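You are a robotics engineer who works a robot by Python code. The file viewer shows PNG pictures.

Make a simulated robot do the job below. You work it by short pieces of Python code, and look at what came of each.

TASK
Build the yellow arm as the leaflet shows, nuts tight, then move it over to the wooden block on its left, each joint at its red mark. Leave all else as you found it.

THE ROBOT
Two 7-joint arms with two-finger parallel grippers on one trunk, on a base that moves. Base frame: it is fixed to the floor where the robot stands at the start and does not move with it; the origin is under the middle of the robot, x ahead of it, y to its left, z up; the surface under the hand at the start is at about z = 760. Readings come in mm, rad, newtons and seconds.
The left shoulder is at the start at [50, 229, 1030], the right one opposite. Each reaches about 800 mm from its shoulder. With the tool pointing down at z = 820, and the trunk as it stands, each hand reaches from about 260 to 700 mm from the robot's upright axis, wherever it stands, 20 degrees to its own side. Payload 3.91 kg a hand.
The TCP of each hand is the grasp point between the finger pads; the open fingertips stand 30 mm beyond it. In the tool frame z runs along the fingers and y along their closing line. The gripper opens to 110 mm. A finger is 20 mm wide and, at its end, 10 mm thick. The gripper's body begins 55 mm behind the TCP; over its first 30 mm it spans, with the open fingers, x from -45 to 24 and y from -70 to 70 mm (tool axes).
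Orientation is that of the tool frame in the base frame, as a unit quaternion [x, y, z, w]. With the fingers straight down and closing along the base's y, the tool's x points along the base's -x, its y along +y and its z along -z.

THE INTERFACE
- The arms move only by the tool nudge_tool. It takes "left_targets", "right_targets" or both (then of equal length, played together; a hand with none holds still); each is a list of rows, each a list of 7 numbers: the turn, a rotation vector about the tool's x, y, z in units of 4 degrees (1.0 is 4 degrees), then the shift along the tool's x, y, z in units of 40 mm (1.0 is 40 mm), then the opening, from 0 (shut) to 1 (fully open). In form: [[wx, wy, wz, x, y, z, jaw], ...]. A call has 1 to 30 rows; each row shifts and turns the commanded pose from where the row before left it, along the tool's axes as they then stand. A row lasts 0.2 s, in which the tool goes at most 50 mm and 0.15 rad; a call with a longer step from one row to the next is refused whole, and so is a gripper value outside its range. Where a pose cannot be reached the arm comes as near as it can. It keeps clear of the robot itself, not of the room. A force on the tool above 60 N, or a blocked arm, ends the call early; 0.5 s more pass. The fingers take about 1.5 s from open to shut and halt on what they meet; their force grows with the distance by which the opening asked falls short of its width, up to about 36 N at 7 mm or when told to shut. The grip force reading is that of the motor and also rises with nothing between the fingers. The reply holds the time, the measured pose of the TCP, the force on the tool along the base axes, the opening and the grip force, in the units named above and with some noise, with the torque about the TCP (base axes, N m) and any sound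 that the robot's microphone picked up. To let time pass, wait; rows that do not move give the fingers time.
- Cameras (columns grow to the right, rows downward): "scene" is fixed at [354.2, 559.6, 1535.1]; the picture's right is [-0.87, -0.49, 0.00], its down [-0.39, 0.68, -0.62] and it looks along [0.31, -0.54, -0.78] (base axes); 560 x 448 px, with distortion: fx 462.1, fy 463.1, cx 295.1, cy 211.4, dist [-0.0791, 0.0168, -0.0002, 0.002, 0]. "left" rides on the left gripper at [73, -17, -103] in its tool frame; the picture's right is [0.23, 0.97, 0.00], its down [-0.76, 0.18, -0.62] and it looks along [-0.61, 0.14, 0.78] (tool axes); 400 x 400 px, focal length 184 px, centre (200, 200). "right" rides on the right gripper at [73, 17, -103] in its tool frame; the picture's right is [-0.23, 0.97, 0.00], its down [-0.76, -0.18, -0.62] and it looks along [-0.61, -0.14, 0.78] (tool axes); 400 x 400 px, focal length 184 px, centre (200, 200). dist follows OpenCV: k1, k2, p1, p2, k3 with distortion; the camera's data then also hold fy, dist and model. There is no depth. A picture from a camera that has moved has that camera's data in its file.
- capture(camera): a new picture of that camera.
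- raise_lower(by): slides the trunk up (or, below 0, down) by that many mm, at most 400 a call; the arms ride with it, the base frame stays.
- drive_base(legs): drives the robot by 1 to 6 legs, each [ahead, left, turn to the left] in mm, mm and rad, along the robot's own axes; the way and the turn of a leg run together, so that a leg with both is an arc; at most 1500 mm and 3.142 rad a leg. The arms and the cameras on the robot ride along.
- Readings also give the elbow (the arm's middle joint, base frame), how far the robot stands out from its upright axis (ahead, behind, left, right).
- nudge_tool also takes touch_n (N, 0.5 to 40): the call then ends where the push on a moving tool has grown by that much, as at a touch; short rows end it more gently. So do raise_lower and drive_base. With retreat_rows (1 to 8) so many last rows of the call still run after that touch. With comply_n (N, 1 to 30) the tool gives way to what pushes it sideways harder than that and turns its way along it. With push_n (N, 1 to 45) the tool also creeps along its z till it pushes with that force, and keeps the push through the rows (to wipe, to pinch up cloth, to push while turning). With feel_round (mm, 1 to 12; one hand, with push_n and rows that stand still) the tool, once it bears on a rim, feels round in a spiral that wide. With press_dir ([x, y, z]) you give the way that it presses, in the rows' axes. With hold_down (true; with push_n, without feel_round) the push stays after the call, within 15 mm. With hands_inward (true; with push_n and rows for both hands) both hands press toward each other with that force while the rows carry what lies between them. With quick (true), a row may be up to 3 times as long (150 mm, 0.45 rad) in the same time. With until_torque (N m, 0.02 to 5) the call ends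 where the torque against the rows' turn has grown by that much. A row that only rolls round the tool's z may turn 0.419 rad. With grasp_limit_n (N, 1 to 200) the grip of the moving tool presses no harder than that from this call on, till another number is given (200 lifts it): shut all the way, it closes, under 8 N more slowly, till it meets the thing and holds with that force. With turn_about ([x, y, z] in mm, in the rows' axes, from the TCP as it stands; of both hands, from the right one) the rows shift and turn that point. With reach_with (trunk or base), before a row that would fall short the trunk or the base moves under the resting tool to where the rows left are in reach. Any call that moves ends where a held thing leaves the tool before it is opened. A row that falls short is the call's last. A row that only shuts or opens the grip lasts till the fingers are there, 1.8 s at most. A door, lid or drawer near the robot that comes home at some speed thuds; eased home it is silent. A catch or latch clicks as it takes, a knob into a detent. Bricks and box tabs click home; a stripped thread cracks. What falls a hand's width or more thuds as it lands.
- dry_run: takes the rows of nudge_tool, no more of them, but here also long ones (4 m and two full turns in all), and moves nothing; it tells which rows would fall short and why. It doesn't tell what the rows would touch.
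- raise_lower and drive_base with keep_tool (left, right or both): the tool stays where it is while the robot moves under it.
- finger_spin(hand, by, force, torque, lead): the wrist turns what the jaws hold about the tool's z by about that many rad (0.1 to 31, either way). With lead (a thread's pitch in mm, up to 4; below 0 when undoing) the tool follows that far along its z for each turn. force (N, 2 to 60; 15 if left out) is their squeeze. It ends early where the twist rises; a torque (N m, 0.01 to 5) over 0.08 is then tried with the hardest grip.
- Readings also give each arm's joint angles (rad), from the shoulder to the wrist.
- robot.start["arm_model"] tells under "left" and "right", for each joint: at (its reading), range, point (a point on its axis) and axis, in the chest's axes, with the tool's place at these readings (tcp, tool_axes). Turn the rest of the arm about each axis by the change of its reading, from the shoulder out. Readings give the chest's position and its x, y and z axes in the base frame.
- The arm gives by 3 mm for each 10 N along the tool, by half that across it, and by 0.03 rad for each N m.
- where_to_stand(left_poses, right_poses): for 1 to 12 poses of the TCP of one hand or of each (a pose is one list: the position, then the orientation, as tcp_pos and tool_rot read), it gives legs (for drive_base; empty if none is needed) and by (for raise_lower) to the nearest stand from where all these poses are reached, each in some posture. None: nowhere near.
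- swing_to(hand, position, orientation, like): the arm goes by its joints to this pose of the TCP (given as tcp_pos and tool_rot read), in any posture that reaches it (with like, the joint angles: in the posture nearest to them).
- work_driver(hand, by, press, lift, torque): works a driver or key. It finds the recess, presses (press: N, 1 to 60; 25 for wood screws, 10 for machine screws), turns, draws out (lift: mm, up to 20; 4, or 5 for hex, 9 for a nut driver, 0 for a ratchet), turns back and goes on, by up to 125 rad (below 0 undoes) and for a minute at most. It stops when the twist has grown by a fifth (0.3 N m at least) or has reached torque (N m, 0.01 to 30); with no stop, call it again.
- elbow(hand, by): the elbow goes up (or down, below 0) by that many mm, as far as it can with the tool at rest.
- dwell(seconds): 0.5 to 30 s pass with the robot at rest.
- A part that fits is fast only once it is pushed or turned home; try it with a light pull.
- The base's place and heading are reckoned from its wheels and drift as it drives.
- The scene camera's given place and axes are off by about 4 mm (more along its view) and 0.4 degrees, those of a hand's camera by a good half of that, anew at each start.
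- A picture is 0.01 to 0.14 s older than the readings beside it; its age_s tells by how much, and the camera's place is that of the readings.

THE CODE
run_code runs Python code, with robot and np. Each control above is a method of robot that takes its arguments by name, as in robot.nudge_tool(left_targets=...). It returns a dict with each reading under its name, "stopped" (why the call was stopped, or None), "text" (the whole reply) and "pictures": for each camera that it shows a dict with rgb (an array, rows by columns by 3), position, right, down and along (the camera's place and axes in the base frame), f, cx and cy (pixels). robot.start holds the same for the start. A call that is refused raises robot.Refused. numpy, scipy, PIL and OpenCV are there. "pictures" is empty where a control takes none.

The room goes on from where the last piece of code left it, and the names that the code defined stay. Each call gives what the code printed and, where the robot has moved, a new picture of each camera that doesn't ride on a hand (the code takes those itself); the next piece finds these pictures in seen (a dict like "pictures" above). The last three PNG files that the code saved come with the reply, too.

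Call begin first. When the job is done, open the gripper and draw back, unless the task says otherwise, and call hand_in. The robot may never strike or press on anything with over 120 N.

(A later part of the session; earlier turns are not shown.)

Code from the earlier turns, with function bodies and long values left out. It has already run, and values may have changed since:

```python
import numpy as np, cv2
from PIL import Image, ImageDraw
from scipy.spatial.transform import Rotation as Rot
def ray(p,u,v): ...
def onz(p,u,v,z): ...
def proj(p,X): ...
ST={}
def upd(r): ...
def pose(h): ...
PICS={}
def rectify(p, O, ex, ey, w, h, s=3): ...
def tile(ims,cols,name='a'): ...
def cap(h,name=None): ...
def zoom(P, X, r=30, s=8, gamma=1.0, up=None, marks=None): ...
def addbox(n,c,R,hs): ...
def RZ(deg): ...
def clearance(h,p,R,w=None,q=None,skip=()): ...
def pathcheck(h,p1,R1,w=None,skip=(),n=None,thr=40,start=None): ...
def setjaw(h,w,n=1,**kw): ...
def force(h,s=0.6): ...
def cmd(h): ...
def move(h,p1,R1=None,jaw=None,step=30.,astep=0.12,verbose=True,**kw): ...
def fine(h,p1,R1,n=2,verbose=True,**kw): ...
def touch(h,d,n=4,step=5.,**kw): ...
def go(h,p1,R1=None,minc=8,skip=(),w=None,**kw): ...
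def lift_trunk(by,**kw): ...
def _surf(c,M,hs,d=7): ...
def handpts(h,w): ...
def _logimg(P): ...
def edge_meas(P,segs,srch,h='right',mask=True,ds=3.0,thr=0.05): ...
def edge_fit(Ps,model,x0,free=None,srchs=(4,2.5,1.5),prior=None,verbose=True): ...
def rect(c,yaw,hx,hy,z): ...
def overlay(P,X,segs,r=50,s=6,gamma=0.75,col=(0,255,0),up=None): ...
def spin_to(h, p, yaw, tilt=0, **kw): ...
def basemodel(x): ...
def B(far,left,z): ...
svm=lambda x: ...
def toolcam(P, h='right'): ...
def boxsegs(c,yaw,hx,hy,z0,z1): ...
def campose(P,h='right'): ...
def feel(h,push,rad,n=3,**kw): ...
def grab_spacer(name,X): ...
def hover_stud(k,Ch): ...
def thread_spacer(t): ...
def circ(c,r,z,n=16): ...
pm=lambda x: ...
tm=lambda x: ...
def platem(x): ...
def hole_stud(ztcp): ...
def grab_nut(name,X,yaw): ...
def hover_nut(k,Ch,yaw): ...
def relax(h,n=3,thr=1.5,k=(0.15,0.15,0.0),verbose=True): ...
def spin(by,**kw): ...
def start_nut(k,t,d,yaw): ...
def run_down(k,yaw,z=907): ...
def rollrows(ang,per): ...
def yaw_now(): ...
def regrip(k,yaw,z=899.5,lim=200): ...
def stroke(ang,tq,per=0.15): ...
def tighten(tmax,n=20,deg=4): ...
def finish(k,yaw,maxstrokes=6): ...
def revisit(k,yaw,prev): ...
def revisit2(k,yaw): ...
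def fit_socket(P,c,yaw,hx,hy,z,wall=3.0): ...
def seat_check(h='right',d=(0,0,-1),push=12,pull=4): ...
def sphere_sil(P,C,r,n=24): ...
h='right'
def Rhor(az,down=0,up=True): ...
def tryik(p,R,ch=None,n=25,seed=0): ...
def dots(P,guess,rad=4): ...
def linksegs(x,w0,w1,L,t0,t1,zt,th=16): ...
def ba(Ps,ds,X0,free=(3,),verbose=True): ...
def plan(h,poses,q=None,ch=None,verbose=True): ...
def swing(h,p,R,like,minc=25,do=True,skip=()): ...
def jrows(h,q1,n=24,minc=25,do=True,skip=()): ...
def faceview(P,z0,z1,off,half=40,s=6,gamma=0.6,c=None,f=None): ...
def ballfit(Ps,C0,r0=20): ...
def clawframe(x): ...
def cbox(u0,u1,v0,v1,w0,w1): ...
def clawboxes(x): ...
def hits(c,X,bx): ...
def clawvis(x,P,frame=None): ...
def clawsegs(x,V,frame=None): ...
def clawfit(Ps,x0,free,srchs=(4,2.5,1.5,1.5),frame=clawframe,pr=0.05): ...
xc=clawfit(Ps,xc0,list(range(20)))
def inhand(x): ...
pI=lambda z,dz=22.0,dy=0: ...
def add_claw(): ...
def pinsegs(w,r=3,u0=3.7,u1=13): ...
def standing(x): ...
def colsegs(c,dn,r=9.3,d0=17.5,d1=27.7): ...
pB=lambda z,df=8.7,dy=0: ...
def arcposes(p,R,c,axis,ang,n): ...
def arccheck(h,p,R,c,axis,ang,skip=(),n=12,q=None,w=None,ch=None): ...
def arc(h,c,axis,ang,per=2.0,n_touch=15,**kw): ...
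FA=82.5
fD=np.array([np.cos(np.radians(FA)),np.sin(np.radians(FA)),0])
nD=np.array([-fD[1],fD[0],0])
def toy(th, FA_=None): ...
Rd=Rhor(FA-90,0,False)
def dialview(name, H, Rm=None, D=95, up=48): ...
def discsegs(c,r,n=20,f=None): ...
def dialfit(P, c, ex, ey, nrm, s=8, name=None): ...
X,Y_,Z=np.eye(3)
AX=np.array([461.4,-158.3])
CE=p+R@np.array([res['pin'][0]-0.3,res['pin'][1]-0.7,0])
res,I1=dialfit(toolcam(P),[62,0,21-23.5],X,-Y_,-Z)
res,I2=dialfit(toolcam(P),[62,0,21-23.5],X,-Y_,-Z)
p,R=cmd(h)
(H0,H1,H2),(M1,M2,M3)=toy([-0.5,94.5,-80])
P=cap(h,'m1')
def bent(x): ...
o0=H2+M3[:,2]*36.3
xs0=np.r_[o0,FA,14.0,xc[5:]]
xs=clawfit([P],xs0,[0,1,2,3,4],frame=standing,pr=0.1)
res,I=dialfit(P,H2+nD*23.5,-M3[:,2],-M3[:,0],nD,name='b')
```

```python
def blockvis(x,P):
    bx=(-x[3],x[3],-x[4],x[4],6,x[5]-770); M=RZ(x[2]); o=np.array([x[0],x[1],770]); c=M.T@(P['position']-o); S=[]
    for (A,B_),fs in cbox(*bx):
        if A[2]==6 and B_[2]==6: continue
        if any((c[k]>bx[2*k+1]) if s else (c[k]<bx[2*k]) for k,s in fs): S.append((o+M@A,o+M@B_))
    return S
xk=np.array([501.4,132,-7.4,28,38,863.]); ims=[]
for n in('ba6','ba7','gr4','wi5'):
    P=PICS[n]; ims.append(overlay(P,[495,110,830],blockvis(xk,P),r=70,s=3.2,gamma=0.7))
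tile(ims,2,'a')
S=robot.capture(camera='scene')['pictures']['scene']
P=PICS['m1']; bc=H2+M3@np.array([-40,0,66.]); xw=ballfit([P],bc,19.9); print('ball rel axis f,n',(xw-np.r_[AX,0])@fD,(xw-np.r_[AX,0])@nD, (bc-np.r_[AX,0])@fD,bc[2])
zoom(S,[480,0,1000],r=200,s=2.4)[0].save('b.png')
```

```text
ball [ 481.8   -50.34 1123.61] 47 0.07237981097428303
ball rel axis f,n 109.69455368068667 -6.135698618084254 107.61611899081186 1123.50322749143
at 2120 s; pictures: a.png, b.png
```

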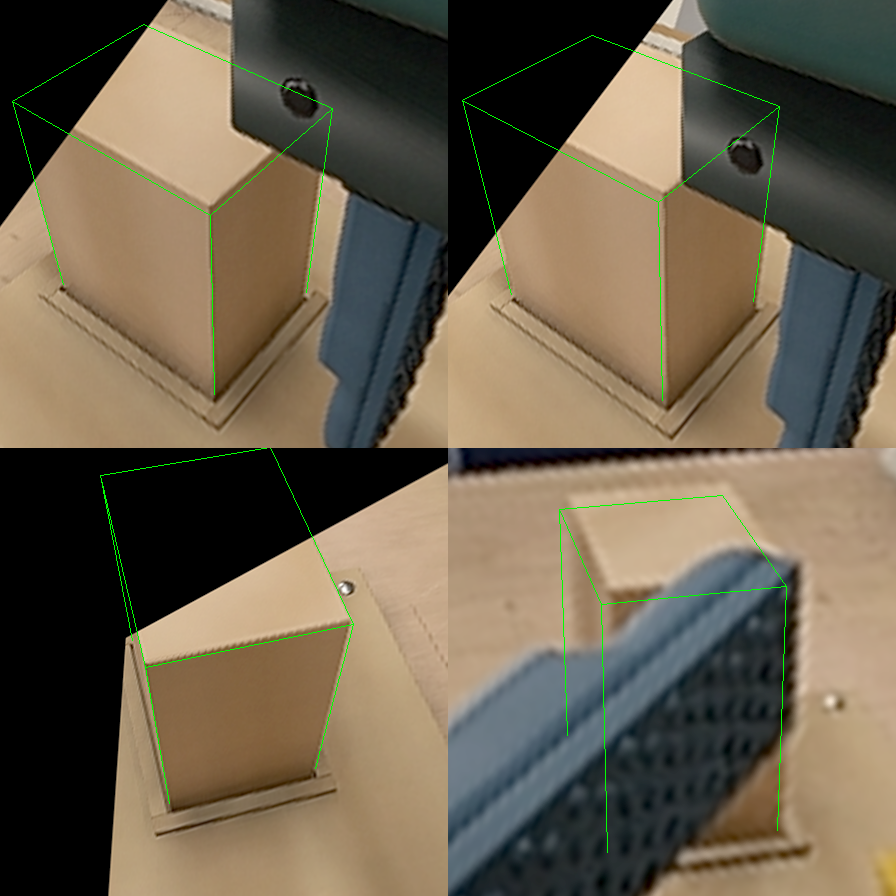

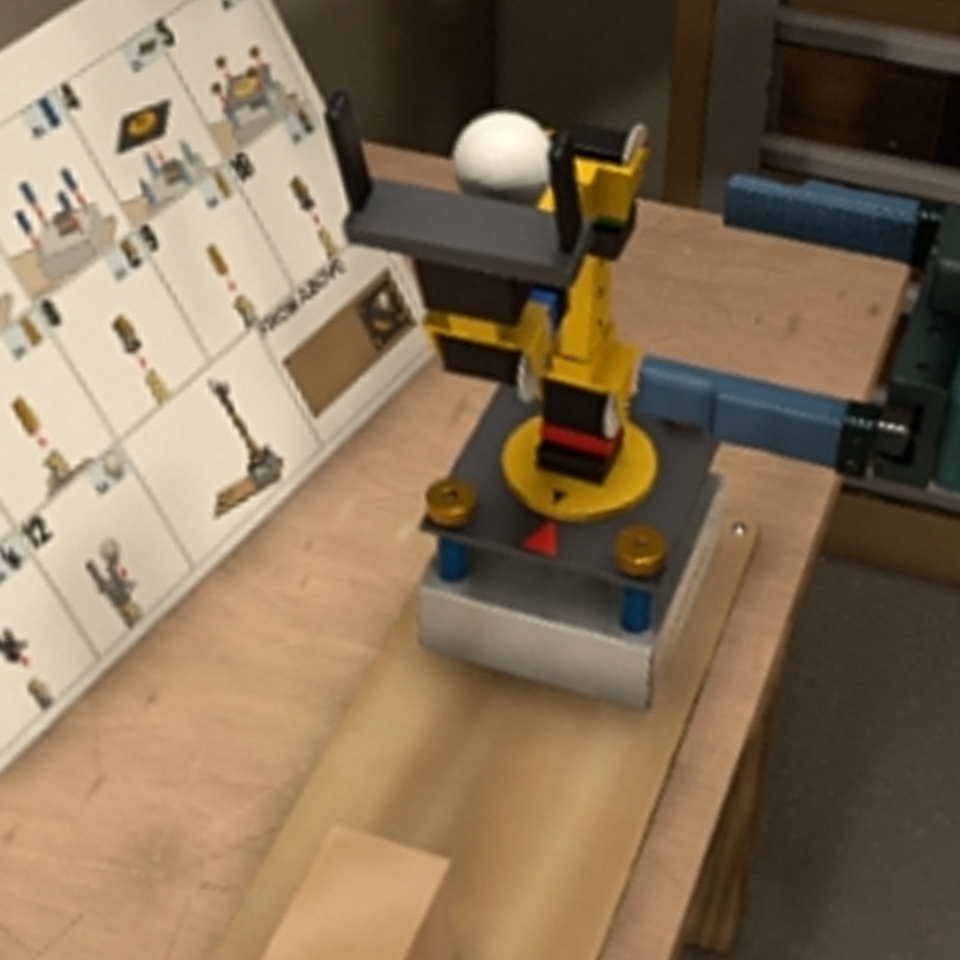

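```python
im,Zs=zoom(S,[480,0,1000],r=200,s=2.4)
A0=np.r_[AX,0]
def onplane(P,u,v,c,n):
    o,d=ray(P,u,v); return o+d*((c-o)@n)/(d@n)
pb=onplane(Zs,506,159,A0+fD*109.7,fD); print('ball',pb,(pb-A0)@nD)
(H0,H1,H2),(M1,M2,M3)=toy([1.0,95.3,-79.6])
xs=np.r_[H2+M3[:,2]*36.3,FA,16.7,xc[5:]]
xs2=clawfit([S],xs,[0,1,3],frame=standing,pr=0.3,srchs=(3,2,1.5)); print('claw n',(xs2[:3]-A0)@nD,'f',(xs2[:3]-A0)@fD,(xs[:3]-A0)@fD)
xk2=edge_fit([S],lambda x:blockvis(x,S),xk+[0,0,0,0,0,2],free=[0,1,2,3,4]); print('block n',(np.r_[xk2[:2],0]-A0)@nD,'f near',(np.r_[xk2[:2],0]-A0)@fD-xk2[4])
segs=clawsegs(xs2,clawvis(xs2,S,standing(xs2)),standing(xs2))+blockvis(xk2,S)+circ(AX,40,872)
overlay(S,[485,10,985],segs,r=200,s=2.6).save('a.png')
```

```text
ball [ 480.888  -50.219 1125.457] -5.213895055681728
[ 483.3  -13.2 1079.3   81.9   16.7   38.9   32.5   24.5   90.6   10.5   24.8   13.9   13.3   15.    53.7   41.6   12.5   17.2   48.     3.7] [] 158 0.48
claw n -2.78947985908652 f 146.71970715037605 144.06864368862932
fit [504.1  129.4   -7.32  27.28  38.86 865.  ] n 58 med 0.09
block n -4.781499326542752 f near 251.94467916310947
at 2120 s; pictures: a.png
```

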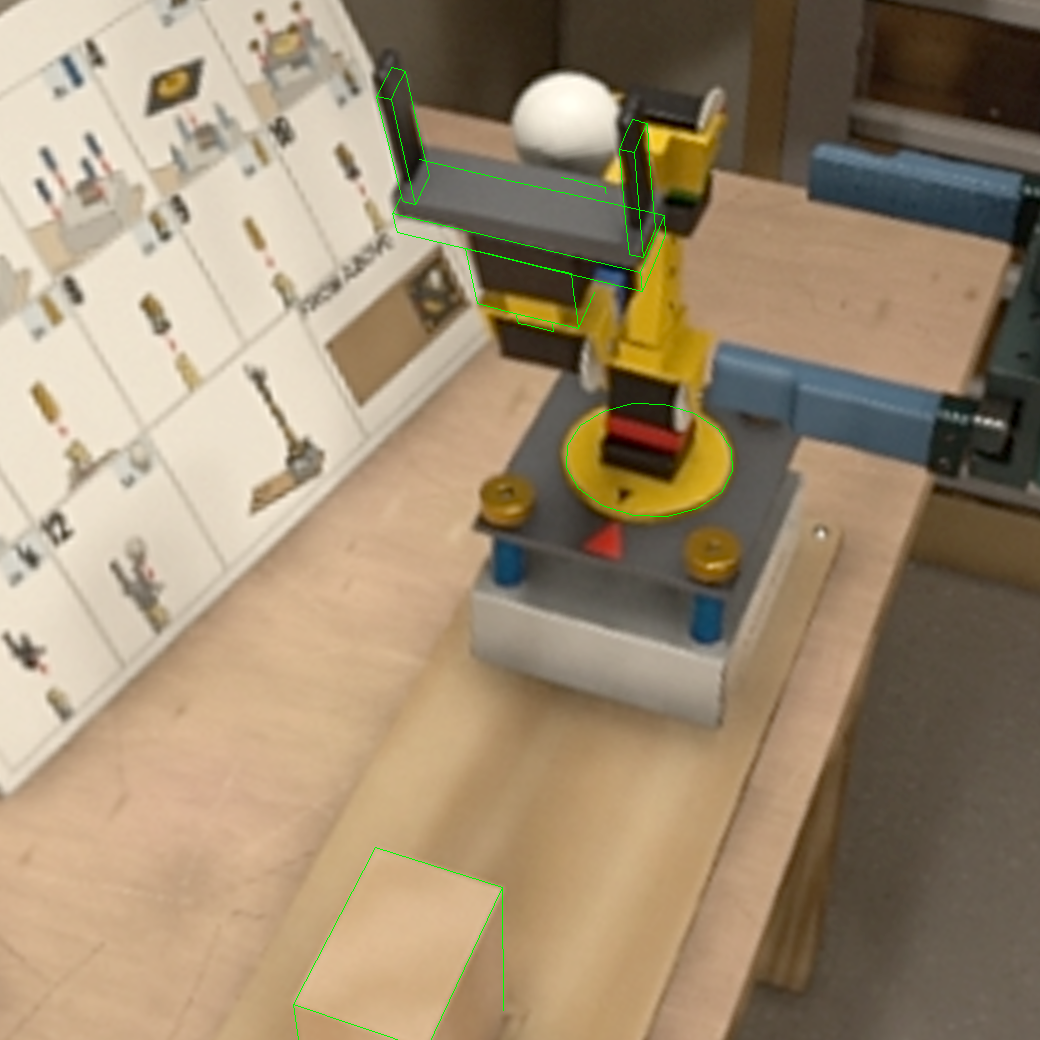

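```python
addbox('block',[501.4,132,817],RZ(-7.4),[28,39,48])
go(h,cmd(h)[0]+nD*20,Rd,verbose=False)
Gs=np.r_[AX,984.5]+fD*1.0
go(h,Gs+nD*110+[0,0,20],Rd,jaw=52/110); print(ST['right_joint angles'],ST['chest position'])
setjaw(h,52)
go(h,Gs+nD*62,Rd); fine(h,Gs+nD*60,Rd,n=3); upd(robot.dwell(seconds=0.5))
P=cap(h,'s0'); Q=toolcam(P); res,I=dialfit(Q,[65,0,60-23.5],X,-Y_,-Z); print(res)
g=[tuple(proj(Q,[x,0,60-7.2])[0]) for x in(-18.6,0,18.6)]; dd=dots(P,g,rad=4); print([np.round(onz(Q,*a,60-7.2),1) for a in dd])
tile([I,faceview(P,890,1020,7.2,half=40,s=3.2,c=AX)],2,'a')
arccheck(h,Gs+nD*23,Rd,H0,nD,75,w=50,skip=('wlink','redtop','green','greentop','nlink','blue','bluetop','cbody','cbar','cp1','cp2','cbr','ball'))
```

```text
right p=[ 352.2 -143.3 1003.5] z=[ 0.992 -0.128  0.001] y=[0.128 0.992 0.002] F=[-0.1, 0.2, 0.6] T=[0.01, 0.0, 0.0] w=52.2 ff=0.1 err [-0.3 -0.3 -1. ] 0.17 
[0.394, 0.442, -1.133, 1.876, -1.009, -1.283, 1.504] [-139.7, -44.6, 1264.5]
jaw right p=[ 352.3 -142.9 1003.5] z=[ 0.991 -0.131  0.   ] y=[ 0.131  0.991 -0.001] F=[-0.2, 0.4, -0.2] T=[-0.03, 0.0, 0.01] w=52.2 ff=0.1 
right p=[ 400.2 -150.3  983.9] z=[ 0.991 -0.131  0.001] y=[0.131 0.991 0.002] F=[-0.9, -0.3, 0.2] T=[0.02, 0.0, -0.03] w=52.2 ff=0.1 err [ 0.1 -1.1 -0.6] 0.12 
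   near {'redtop': (23, 'finger', np.float64(1.0)), 'tower': (38, 'finger', np.float64(1.0)), 'wlink': (26, 'finger', np.float64(1.0)), 'green': (21, 'finger', np.float64(1.0))}
fine right p=[ 403.  -149.1  984.2] z=[ 0.991 -0.131 -0.002] y=[0.131 0.991 0.001] F=[-0.3, 0.6, -0.7] T=[0.02, -0.02, 0.02] w=52.2 ff=0.0 err [ 1.   0.4 -0.3] 0.12
{'pin': array([65.387, -2.263, 36.5  ]), 'pointer': np.float64(0.2), 'mark': np.float64(73.4), 'togo': np.float64(73.2)}
[array([-17.9,  -2.1,  52.8]), array([ 0.9, -2.3, 52.8]), array([19.5, -2.4, 52.8])]
q [ 0.54  0.38 -1.09  1.56 -0.95 -1.1   1.63] [ 0.64  0.29 -1.25  1.43 -0.92 -1.19  1.06] [ 0.71  0.2  -1.4   1.24 -0.9  -1.24  0.56] err 0.0 {'plate': (17, 'body'), 'studNL': (15, 'finger'), 'studFL': (37, 'finger'), 'tower': (34, 'finger')}
at 2125 s; pictures: scene, a.png
```

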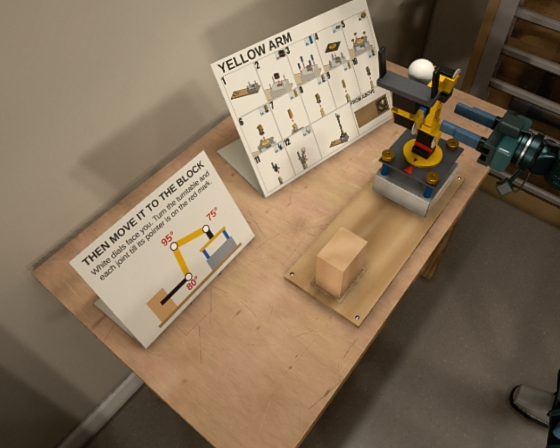

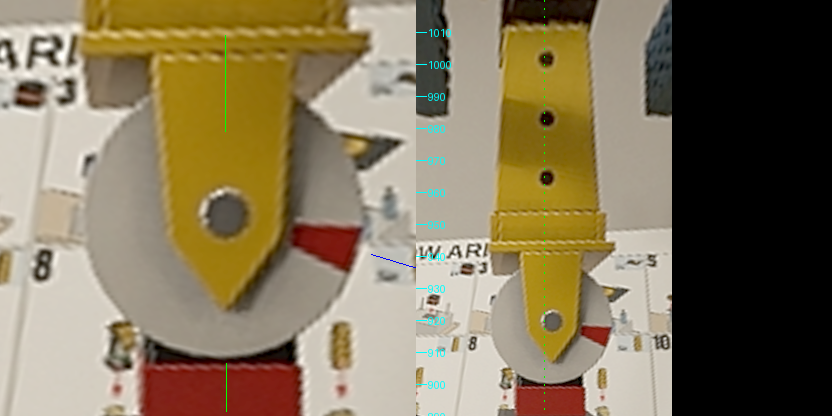

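```python
p,R=cmd(h); g=p-nD*37-fD*2.8
fine(h,p-fD*2.8,Rd,n=1)
r=touch(h,g-cmd(h)[0],n=3,step=5); assert not r['stopped']
fine(h,g,Rd,n=1); setjaw(h,0,grasp_limit_n=200); print(force(h))
P=cap(h,'s1'); Q=toolcam(P); res,I=dialfit(Q,[65,0,22.5-23.5],X,-Y_,-Z); print(res)
p,R=cmd(h); CS=p+R@np.array([res['pin'][0]-0.3,res['pin'][1]-0.8,0]); print(CS,H0)
for a in(27,28):
    r=arc(h,CS,nD,a,per=1.2,n_touch=14); f,t=force(h); print(f,t,'about hinge',(t+np.cross((cmd(h)[0]-CS)/1000,f))@nD)
    if r['stopped']: break
P=cap(h,'s2'); res,I2=dialfit(toolcam(P),[65,0,22.5-23.5],X,-Y_,-Z); print(res); tile([I,I2],2,'a')
S=robot.capture(camera='scene')['pictures']['scene']; zoom(S,[490,60,880],r=150,s=3.2)[0].save('b.png')
```

```text
fine right p=[ 403.3 -151.4  985.2] z=[ 0.991 -0.131 -0.002] y=[0.131 0.991 0.001] F=[0.0, 1.0, 0.2] T=[0.01, -0.01, 0.01] w=52.2 ff=0.2 err [1.6 0.9 0.7] 0.12
touch none moved [35.9 -4.4  0.6] right p=[ 439.2 -155.8  985.8] z=[ 0.991 -0.133  0.   ] y=[0.133 0.991 0.   ] F=[0.4, 0.4, 0.1] T=[-0.03, -0.01, -0.05] w=52.2 ff=0.0 
fine right p=[ 438.8 -155.6  985.6] z=[ 0.992 -0.13  -0.001] y=[ 0.13   0.992 -0.   ] F=[0.5, 0.0, 0.6] T=[-0.01, -0.02, 0.01] w=52.2 ff=0.0 err [0.4 1.5 1.1] 0.09
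jaw right p=[ 438.8 -156.9  984.5] z=[ 0.991 -0.133 -0.004] y=[ 0.133  0.991 -0.   ] F=[-0.7, -0.6, -0.3] T=[-0.02, 0.03, -0.05] w=30.4 ff=36.1 
(array([-0.4, -0.5,  0.4]), array([-0.03,  0.04, -0.02]))
{'pin': array([66.01 ,  0.983, -1.   ]), 'pointer': np.float64(0.2), 'mark': np.float64(74.0), 'togo': np.float64(73.8)}
[ 438.386 -156.901  918.79 ] [ 461.4 -158.3  919.5]
arc 27 ok right p=[ 444.1 -128.5  978.9] z=[ 0.992 -0.129 -0.002] y=[ 0.115  0.889 -0.443] F=[2.2, -2.0, 0.6] T=[0.39, 0.14, -0.03] w=30.3 ff=35.8 
[ 2.3 -0.8  0.3] [0.29 0.14 0.04] about hinge -0.30704804193178786
arc 28 ok right p=[ 445.9 -104.9  957.5] z=[ 0.993 -0.121 -0.006] y=[ 0.065  0.577 -0.814] F=[3.2, 0.3, 0.8] T=[0.29, 0.09, 0.22] w=30.4 ff=36.1 
[ 2.5 -0.1  1.9] [0.31 0.12 0.2 ] about hinge -0.3851603970123537
{'pin': array([65.672,  2.097, -1.   ]), 'pointer': np.float64(-0.8), 'mark': np.float64(21.3), 'togo': np.float64(22.1)}
at 2141 s; pictures: scene, a.png, b.png
```

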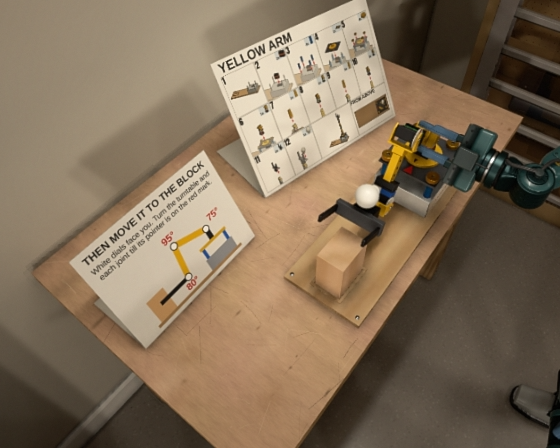

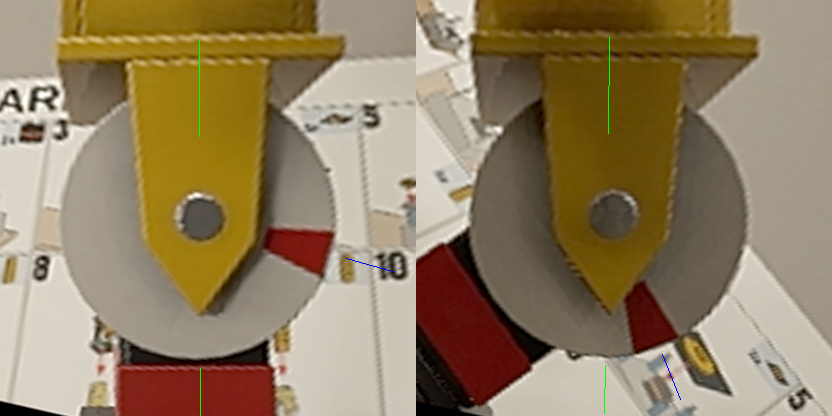

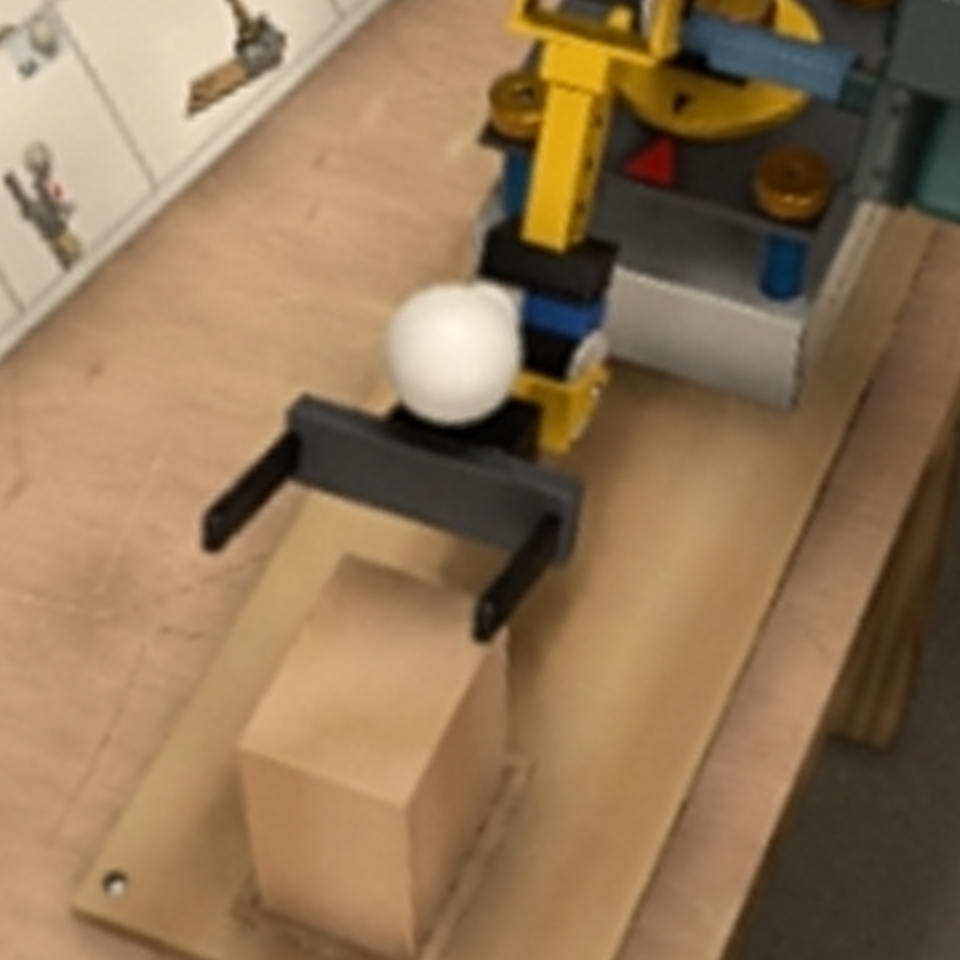

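```python
def scene_claw(S,th,name='a',dn0=-4,df0=-3):
    (H0,H1,H2),(M1,M2,M3)=toy(th)
    xs=np.r_[H2+M3[:,2]*36.3+nD*dn0+fD*df0,FA,sum(th),xc[5:]]
    x2=clawfit([S],xs,[0,1,3],frame=standing,pr=0.15,srchs=(5,3,2,1.5))
    o,M=standing(x2); b=np.r_[xk2[:2],0]; bn=RZ(xk2[2])[:,0]*-1; bf=RZ(xk2[2])[:,1]
    for nm,L in(('bar',[43,0,-12.4]),('tips',[96,0,0])):
        q=o+M@np.array(L); print(nm,'n',round((q-b)@bn,1),'f from near face',round((q-b)@bf+xk2[4],1),'z',round(q[2],1))
    overlay(S,[495,90,870],clawsegs(x2,clawvis(x2,S,standing(x2)),standing(x2))+blockvis(xk2,S),r=110,s=4).save(name+'.png'); return x2
x2=scene_claw(S,[53.7,95.3,-79.6])
```

```text
[492.1  55.2 901.7  81.8  69.4  38.9  32.5  24.5  90.6  10.5  24.8  13.9  13.3  15.   53.7  41.6  12.5  17.2  48.    3.7] [] 232 0.37
bar n 1.8 f from near face 8.4 z 905.2
tips n 1.1 f from near face 53.6 z 935.5
at 2141 s; pictures: a.png
```

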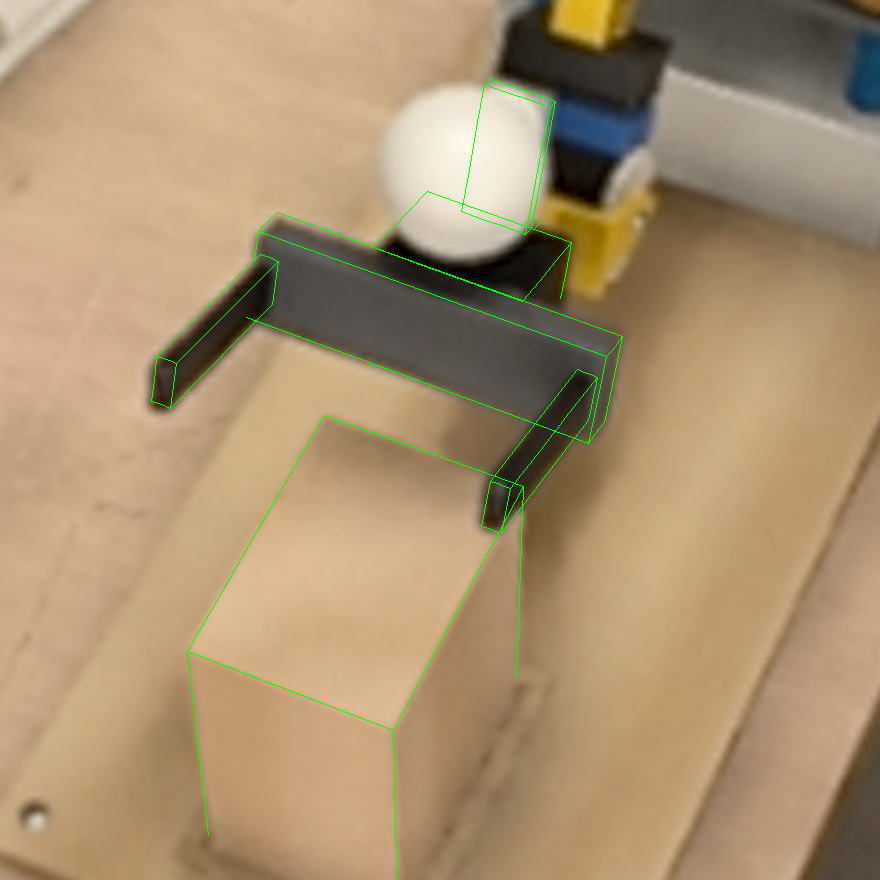

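```python
r=arc(h,CS,nD,5,per=1.0,n_touch=14); print(force(h))
P=cap(h,'s3'); res,I1=dialfit(toolcam(P),[65,0,22.5-23.5],X,-Y_,-Z); print(res)
setjaw(h,37); upd(robot.dwell(seconds=1.0)); P=cap(h,'s4'); res,I2=dialfit(toolcam(P),[65,0,22.5-23.5],X,-Y_,-Z); print(res)
setjaw(h,48); upd(robot.dwell(seconds=2.0)); P=cap(h,'s5'); res,I3=dialfit(toolcam(P),[65,0,22.5-23.5],X,-Y_,-Z); print(res)
tile([I1,I2,I3],3,'a'); SG=cmd(h); print(SG[0],ST['right_joint angles'])
```

```text
arc 5 ok right p=[ 446.8 -101.3  953.9] z=[ 0.992 -0.125 -0.005] y=[ 0.059  0.508 -0.859] F=[4.2, -0.2, 1.3] T=[0.31, 0.27, 0.23] w=30.3 ff=35.5 
(array([ 4. , -1.7,  0.6]), array([0.27, 0.23, 0.25]))
{'pin': array([65.701,  2.088, -1.   ]), 'pointer': np.float64(-1.4), 'mark': np.float64(16.9), 'togo': np.float64(18.3)}
jaw right p=[ 445.3 -101.   953.4] z=[ 0.992 -0.129 -0.001] y=[ 0.064  0.496 -0.866] F=[-0.5, -0.1, 0.5] T=[0.0, -0.01, -0.01] w=37.2 ff=0.0 
{'pin': array([65.717,  2.587, -1.   ]), 'pointer': np.float64(-2.0), 'mark': np.float64(15.8), 'togo': np.float64(17.8)}
jaw right p=[ 445.5 -101.5  953.6] z=[ 0.992 -0.129  0.001] y=[ 0.066  0.496 -0.866] F=[-0.2, 0.2, 0.2] T=[0.01, 0.02, -0.02] w=47.8 ff=0.0 
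{'pin': array([65.728,  2.513, -1.   ]), 'pointer': np.float64(-2.0), 'mark': np.float64(15.5), 'togo': np.float64(17.5)}
[ 445.802 -100.572  951.803] [0.675, 0.239, -1.326, 1.333, -0.92, -1.216, 0.745]
at 2147 s; pictures: scene, a.png
```

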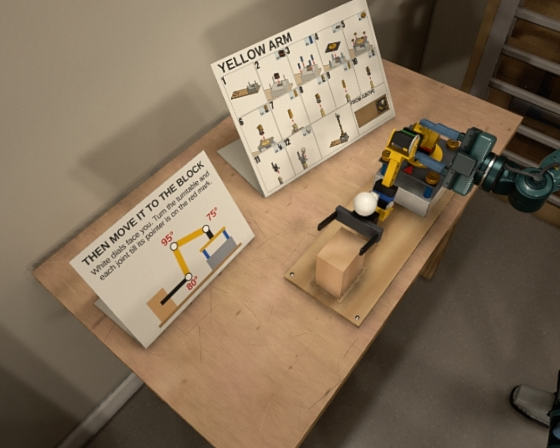

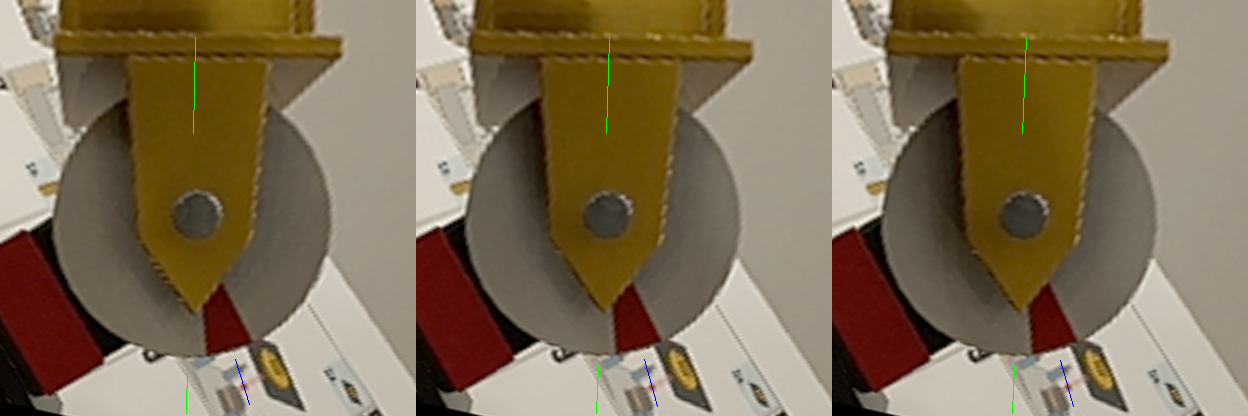

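```python
p,R=cmd(h); move(h,p+nD*85,R,step=12)
(H0,H1,H2),(M1,M2,M3)=toy([57.5,95.3,-79.6])
A0=np.r_[AX,0]
Rv=Rot.from_rotvec(nD*np.radians(90)).as_matrix()@Rd
go(h,A0+fD*120+nD*125+[0,0,1040],Rv); 
lift_trunk(-120); print({k:v for k,v in clearance('left',*pose('left'),q=ST['left_joint angles']).items() if v[0]<200})
go(h,A0+fD*275+nD*110+[0,0,900],Rv,jaw=1.0); upd(robot.dwell(seconds=1.5)); print(ST['right_joint angles'])
P=cap(h,'gap1')
def sideview(P,off,f0,f1,z0,z1,s=5,gamma=0.7):
    a=rectify(P,A0+nD*off+fD*f1+[0,0,z1],-fD,[0,0,-1],f1-f0,z1-z0,s); im=Image.fromarray((255*(a/255.)**gamma).astype(np.uint8)); d=ImageDraw.Draw(im)
    for z in np.arange(np.ceil(z0/10)*10,z1,10):
        d.text((2,(z1-z)*s-5),str(int(z)),fill=(0,255,255))
        for f in np.arange(np.ceil(f0/10)*10,f1,10): x,y=(f1-f)*s,(z1-z)*s; d.line([(x-2,y),(x+2,y)],fill=(0,255,255)); d.line([(x,y-2),(x,y+2)],fill=(0,255,255))
    for f in np.arange(np.ceil(f0/10)*10,f1,10): d.text(((f1-f)*s-8,2),str(int(f)),fill=(0,255,255))
    return im
tile([sideview(P,27,210,310,830,930,s=6),sideview(P,45,210,310,830,930,s=6)],2,'a')
sideview(P,23,80,350,780,1020,s=3.5).save('b.png')
```

```text
right p=[361.4 -90.5 954.1] z=[ 0.992 -0.129 -0.001] y=[ 0.064  0.496 -0.866] F=[0.7, 1.4, 0.3] T=[0.01, 0.04, -0.01] w=47.8 ff=0.0 err [-0.1 -1.   2.3] 0.1 
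right p=[ 354.5  -23.4 1040.7] z=[ 0.992 -0.128 -0.002] y=[-0.002 -0.002 -1.   ] F=[-0.5, -0.1, 0.4] T=[0.0, -0.02, 0.0] w=47.8 ff=0.1 err [ 1.4 -0.4  0.7] 0.23 
trunk None [-139.3, -43.2, 1144.3] 
{'bench': (72, 'finger'), 'bottle': (29, 'upper')}
Traceback (most recent call last):
  File "code235", line 7, in <module>
    go(h,A0+fD*275+nD*110+[0,0,900],Rv,jaw=1.0); upd(robot.dwell(seconds=1.5)); print(ST['right_joint angles'])
    ~~^^^^^^^^^^^^^^^^^^^^^^^^^^^^^^^^^^^^^^^^^
RuntimeError: right hand would fall short: row 4 (row 4: the arm would meet the robot's body; short by 18.0 mm and 0.0 rad; the last pose is in reach with the trunk moved by -50.0 mm; with reach_with the robot looks for a place from which the rows are in reach)
at 2152 s; pictures: scene
```

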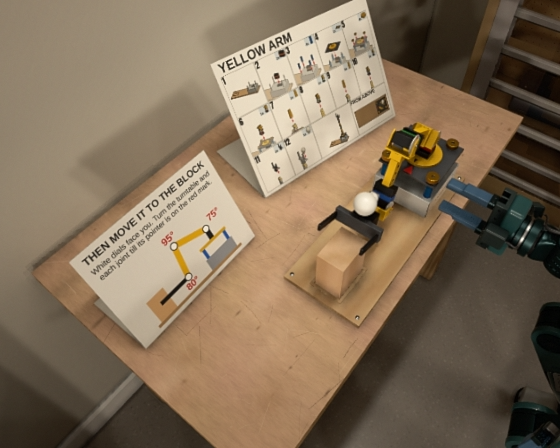

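```python
go(h,A0+fD*235+nD*105+[0,0,905],Rv,jaw=1.0); upd(robot.dwell(seconds=1.5)); print(ST['right_joint angles'])
P=cap(h,'gap1')
def sideview(P,off,f0,f1,z0,z1,s=5,gamma=0.7):
    a=rectify(P,A0+nD*off+fD*f1+[0,0,z1],-fD,[0,0,-1],f1-f0,z1-z0,s); im=Image.fromarray((255*(a/255.)**gamma).astype(np.uint8)); d=ImageDraw.Draw(im)
    for z in np.arange(np.ceil(z0/10)*10,z1,10):
        d.text((2,(z1-z)*s-5),str(int(z)),fill=(0,255,255))
        for f in np.arange(np.ceil(f0/10)*10,f1,10): x,y=(f1-f)*s,(z1-z)*s; d.line([(x-2,y),(x+2,y)],fill=(0,255,255)); d.line([(x,y-2),(x,y+2)],fill=(0,255,255))
    for f in np.arange(np.ceil(f0/10)*10,f1,10): d.text(((f1-f)*s-8,2),str(int(f)),fill=(0,255,255))
    return im
tile([sideview(P,26,210,310,830,930,s=6),sideview(P,45,210,310,830,930,s=6)],2,'a')
sideview(P,23,80,350,780,1020,s=3.5).save('b.png')
```

```text
right p=[387.1  87.  903.5] z=[ 0.991 -0.135  0.005] y=[ 0.005 -0.001 -1.   ] F=[0.0, 0.2, 0.9] T=[0.01, 0.01, -0.01] w=109.9 ff=0.1 err [-0.9 -1.4 -1.5] 0.38 
   near {'cbar': (30, 'finger', np.float64(1.0)), 'cp1': (34, 'finger', np.float64(1.0))}
[0.761, -0.248, -1.419, 1.131, -0.864, -1.475, 0.045]
at 2155 s; pictures: scene, a.png, b.png
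```

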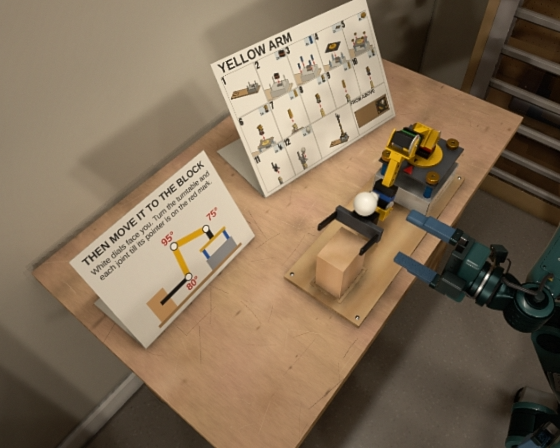

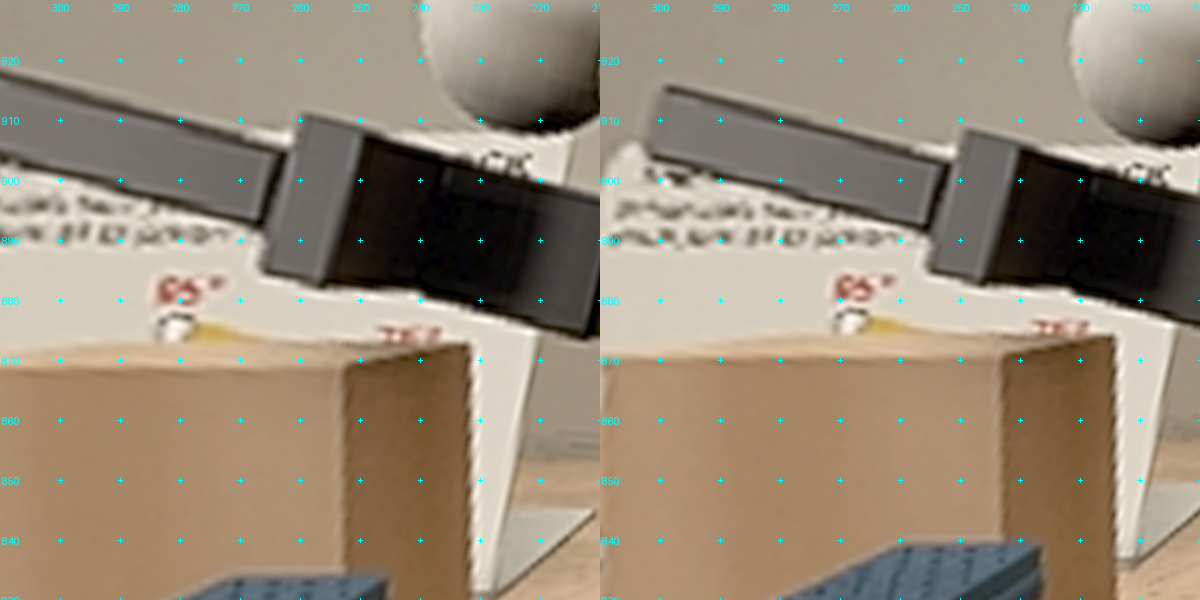

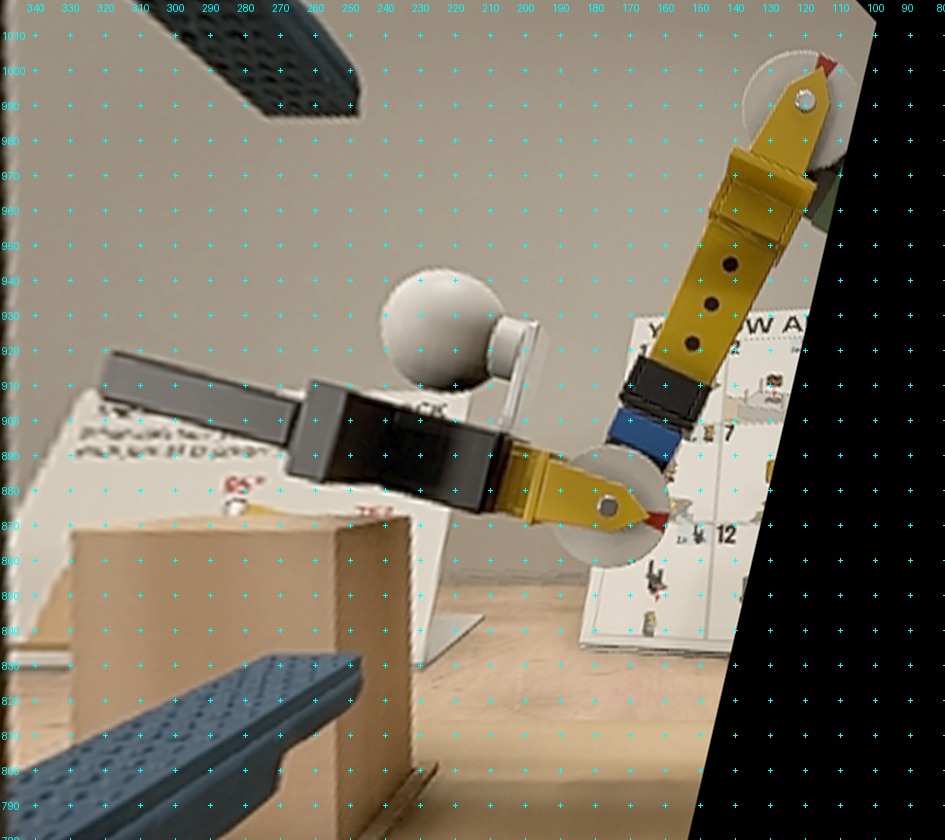

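```python
AX=AX+fD[:2]*0.5; HZ=[918.7,1058.2,1188.4]
(H0,H1,H2),(M1,M2,M3)=toy([58.6,95.6,-79.8]); print([np.round([(H-A0)@fD,H[2]],1) for H in(H0,H1,H2)])
Re=Rot.from_rotvec(nD*np.radians(154.2)).as_matrix()@Rd
Ge=H1+M2[:,2]*62
go(h,Ge+nD*115,Re,jaw=42/110); setjaw(h,42); print(ST['right_joint angles'])
go(h,Ge+nD*62,Re); fine(h,Ge+nD*60,Re,n=3); upd(robot.dwell(seconds=0.5))
P=cap(h,'e6'); Q=toolcam(P); res,I=dialfit(Q,[62,0,60-23.5],X,-Y_,-Z,name='a'); print(res)
g=[tuple(proj(Q,[x,0,60-7.2])[0]) for x in(-13.7,0,13.7)]; dd=dots(P,g,rad=4); print([np.round(onz(Q,*a,60-7.2),1) for a in dd])
print(pathcheck(h,Ge+nD*22,Re,w=42,skip=('nlink',),thr=30))
```

```text
[array([  0.5, 918.7]), array([119.6, 991.4]), array([176.2, 874.2])]
right p=[368.3   2.5 937.1] z=[ 0.991 -0.132 -0.001] y=[-0.119 -0.895 -0.43 ] F=[0.4, 0.8, -0.3] T=[-0.02, 0.01, -0.01] w=41.6 ff=0.0 err [1.8 0.5 1.5] 0.34 
jaw right p=[368.3   2.8 937.1] z=[ 0.991 -0.131 -0.001] y=[-0.119 -0.893 -0.435] F=[-1.0, -0.1, 0.7] T=[-0.02, 0.03, 0.02] w=41.6 ff=0.1 
[0.942, 0.065, -1.606, 1.607, -0.623, -1.705, -1.077]
right p=[419.5  -3.1 935.3] z=[ 0.991 -0.13   0.   ] y=[-0.117 -0.892 -0.437] F=[-0.7, -0.1, 0.5] T=[-0.02, -0.01, 0.0] w=41.6 ff=0.0 err [ 0.4  1.8 -0.3] 0.09 
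   near {'greentop': (21, 'finger', np.float64(1.0)), 'green': (32, 'finger', np.float64(1.0)), 'nlink': (26, 'finger', np.float64(1.0)), 'blue': (15, 'finger', np.float64(1.0)), 'cbr': (31, 'finger', np.float64(1.0)), 'ball': (27, 'finger', np.float64(1.0))}
fine right p=[421.4  -5.7 935. ] z=[ 0.991 -0.133 -0.   ] y=[-0.12  -0.892 -0.437] F=[0.0, -0.3, 0.0] T=[0.02, 0.0, 0.04] w=41.6 ff=0.1 err [ 0.4 -0.5 -0.6] 0.18
{'pin': array([65.014,  0.101, 36.5  ]), 'pointer': np.float64(1.2), 'mark': np.float64(-0.2), 'togo': np.float64(-1.4)}
[array([-9.3,  0.1, 52.8]), array([ 4.6,  0.1, 52.8]), array([18.4,  0. , 52.8])]
({'greentop': (19, 'finger', np.float64(1.0)), 'green': (29, 'finger', np.float64(1.0)), 'blue': (12, 'finger', np.float64(0.5)), 'cbr': (18, 'finger', np.float64(1.0)), 'ball': (18, 'finger', np.float64(1.0))}, array([ 1.03 ,  0.053, -1.549,  1.338, -0.542, -1.452, -0.992]))
at 2160 s; pictures: scene, a.png
```

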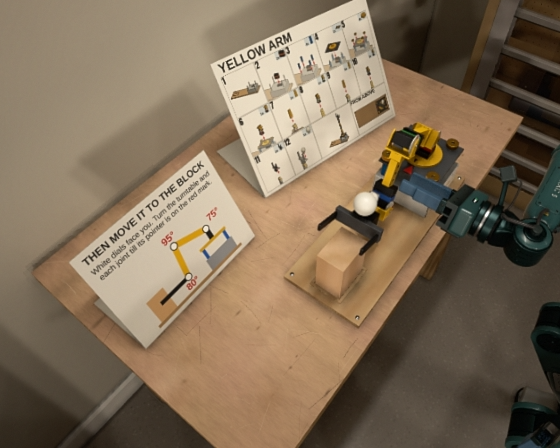

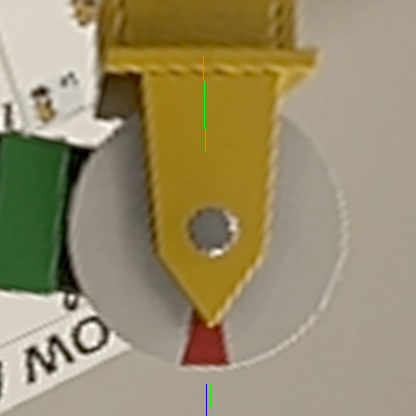

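```python
p,R=cmd(h); p1=p+R@np.array([2.8,-0.6,0]); fine(h,p1,Re,n=1)
g=p1-nD*37.5
r=touch(h,g-cmd(h)[0],n=3,step=5); assert not r['stopped']
fine(h,g,Re,n=1); setjaw(h,0,grasp_limit_n=200); print(force(h))
P=cap(h,'e7'); res,I=dialfit(toolcam(P),[62,0,21.5-23.5],X,-Y_,-Z); print(res)
p,R=cmd(h); CE=p+R@np.array([res['pin'][0]-0.3,res['pin'][1]-0.8,0]); print(CE,H1)
r=arc(h,CE,nD,3.5,per=0.5,n_touch=10); print(force(h))
P=cap(h,'e8'); res,I2=dialfit(toolcam(P),[62,0,21.5-23.5],X,-Y_,-Z); print(res); tile([I,I2],2,'a')
```

```text
fine right p=[420.4  -5.6 938. ] z=[ 0.991 -0.133 -0.   ] y=[-0.12  -0.892 -0.437] F=[-0.5, -0.2, -0.3] T=[0.02, -0.04, 0.01] w=41.6 ff=0.1 err [-0.6  0.4 -0.2] 0.18
touch none moved [38.5 -5.  -0.8] right p=[458.9 -10.6 937.2] z=[ 0.992 -0.13  -0.001] y=[-0.117 -0.892 -0.436] F=[0.0, -0.7, 0.6] T=[-0.02, 0.01, 0.01] w=41.6 ff=0.0 
fine right p=[458.9 -10.6 937.2] z=[ 0.992 -0.13  -0.001] y=[-0.117 -0.892 -0.436] F=[0.0, -0.7, 0.6] T=[-0.02, 0.01, 0.01] w=41.6 ff=0.0 err [ 0.7  0.3 -1. ] 0.09
jaw right p=[459.2 -10.7 937.5] z=[ 0.992 -0.129 -0.001] y=[-0.116 -0.893 -0.435] F=[1.4, 1.4, -0.6] T=[-0.06, 0.0, 0.05] w=22.4 ff=35.9 
(array([0. , 1.7, 0.4]), array([-0.09, -0.03,  0.02]))
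{'pin': array([62.843,  0.493, -2.   ]), 'pointer': np.float64(1.0), 'mark': np.float64(0.4), 'togo': np.float64(-0.6)}
[454.84  -37.561 994.43 ] [477.007 -39.753 991.381]
arc 3.5 ok right p=[457.7 -14.5 935.4] z=[ 0.992 -0.126  0.002] y=[-0.115 -0.915 -0.388] F=[-0.4, 0.1, 0.9] T=[0.16, 0.09, -0.01] w=22.4 ff=36.5 
(array([ 0.2, -0.5,  0.2]), array([0.13, 0.08, 0.03]))
{'pin': array([62.885,  0.57 , -2.   ]), 'pointer': np.float64(0.8), 'mark': np.float64(-2.5), 'togo': np.float64(-3.3)}
at 2166 s; pictures: scene, a.png
```

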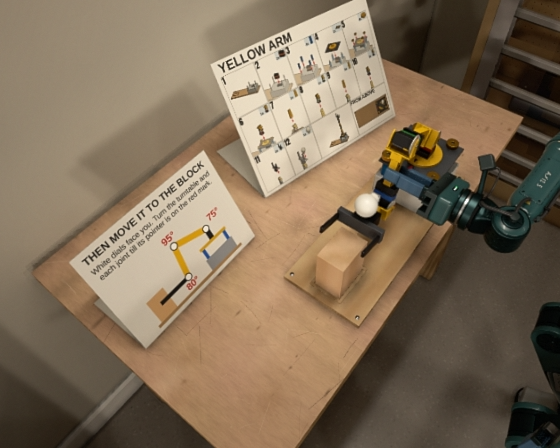

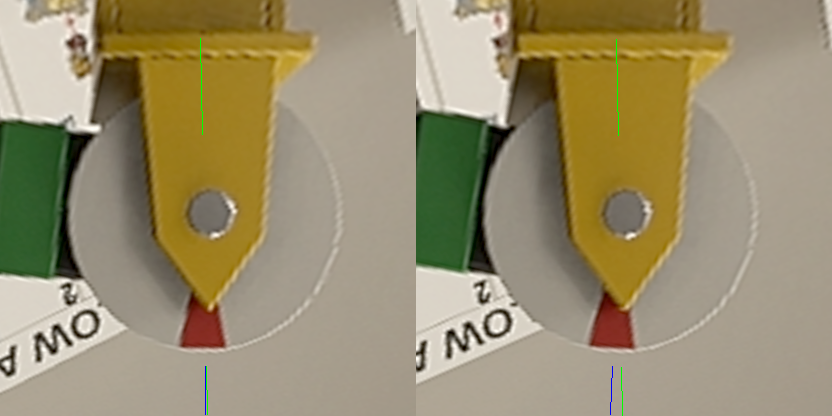

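```python
setjaw(h,30); setjaw(h,42)
p,R=cmd(h); move(h,p+nD*75,R,step=12)
(H0,H1,H2),(M1,M2,M3)=toy([58.3,98.3,-79.8])
Rs=Rot.from_rotvec(nD*np.radians(58)).as_matrix()@Rd; Gs=H0+M1[:,2]*65.5
go(h,Gs+nD*110,Rs,jaw=48/110); setjaw(h,48); print(ST['right_joint angles'])
go(h,Gs+nD*62,Rs); fine(h,Gs+nD*60,Rs,n=3); upd(robot.dwell(seconds=0.5))
P=cap(h,'s6'); Q=toolcam(P); res,I=dialfit(Q,[65,0,60-23.5],X,-Y_,-Z,name='a'); print(res)
g=[tuple(proj(Q,[x,0,60-7.2])[0]) for x in(-18.6,0,18.6)]; dd=dots(P,g,rad=4); DD=np.array([onz(Q,*a,60-7.2) for a in dd]); print(np.round(DD,1))
arccheck(h,Gs+nD*23,Rs,H0,nD,19,w=46,skip=('wlink','redtop','green','greentop','nlink','blue','bluetop','cbody','cbar','cp1','cp2','cbr','ball'))
```

```text
jaw right p=[457.6 -14.5 935.3] z=[ 0.992 -0.128 -0.001] y=[-0.119 -0.919 -0.377] F=[-0.5, 0.4, -0.1] T=[0.02, -0.03, 0.02] w=29.6 ff=0.1 
jaw right p=[457.6 -14.5 935.4] z=[ 0.992 -0.128 -0.   ] y=[-0.119 -0.92  -0.374] F=[-0.9, -0.2, -0.3] T=[0.01, 0.0, -0.01] w=41.7 ff=0.0 
right p=[385.1  -4.7 936.1] z=[ 0.992 -0.128 -0.   ] y=[-0.119 -0.92  -0.374] F=[0.3, 1.0, -0.3] T=[-0.01, 0.02, -0.01] w=41.7 ff=0.0 err [ 1.6 -0.2 -0.2] 0.45 
right p=[358.7 -87.9 953.6] z=[ 0.992 -0.126 -0.001] y=[ 0.066  0.529 -0.846] F=[0.2, 0.2, -0.8] T=[-0.04, 0.02, 0.03] w=47.6 ff=0.1 err [-1.   0.3  0.5] 0.33 
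jaw right p=[358.7 -87.6 953.6] z=[ 0.992 -0.13   0.001] y=[ 0.07   0.524 -0.849] F=[0.5, 0.2, 0.2] T=[-0.03, 0.02, 0.01] w=47.6 ff=0.0 
[0.613, 0.311, -1.23, 1.92, -0.853, -1.477, 0.332]
right p=[407.2 -95.  954.7] z=[ 0.992 -0.13   0.001] y=[ 0.07   0.524 -0.849] F=[0.2, 0.3, 0.1] T=[0.02, -0.03, 0.0] w=47.6 ff=0.0 err [-0.1 -0.5  1.6] 0.1 
   near {'studNL': (35, 'finger', np.float64(1.0)), 'redtop': (24, 'finger', np.float64(1.0)), 'tower': (36, 'finger', np.float64(1.0)), 'wlink': (26, 'finger', np.float64(1.0)), 'green': (20, 'finger', np.float64(1.0))}
fine right p=[409.5 -95.4 952.5] z=[ 0.992 -0.13   0.001] y=[ 0.07   0.524 -0.849] F=[-0.3, 0.1, -0.2] T=[0.02, 0.01, -0.01] w=47.6 ff=0.1 err [ 0.2 -0.7 -0.6] 0.1
{'pin': array([66.501,  0.176, 36.5  ]), 'pointer': np.float64(-0.4), 'mark': np.float64(18.2), 'togo': np.float64(18.6)}
[[-15.3   0.5  52.8]
 [  3.1   0.2  52.8]
 [ 21.5   0.1  52.8]]
q [ 0.73  0.28 -1.16  1.66 -0.75 -1.28  0.41] [ 0.76  0.28 -1.21  1.63 -0.75 -1.3   0.29] [ 0.78  0.28 -1.26  1.59 -0.74 -1.31  0.18] err 0.0 {'plate': (17, 'body'), 'studNL': (15, 'finger'), 'studFL': (37, 'finger'), 'tower': (34, 'finger')}
at 2175 s; pictures: scene, a.png
```

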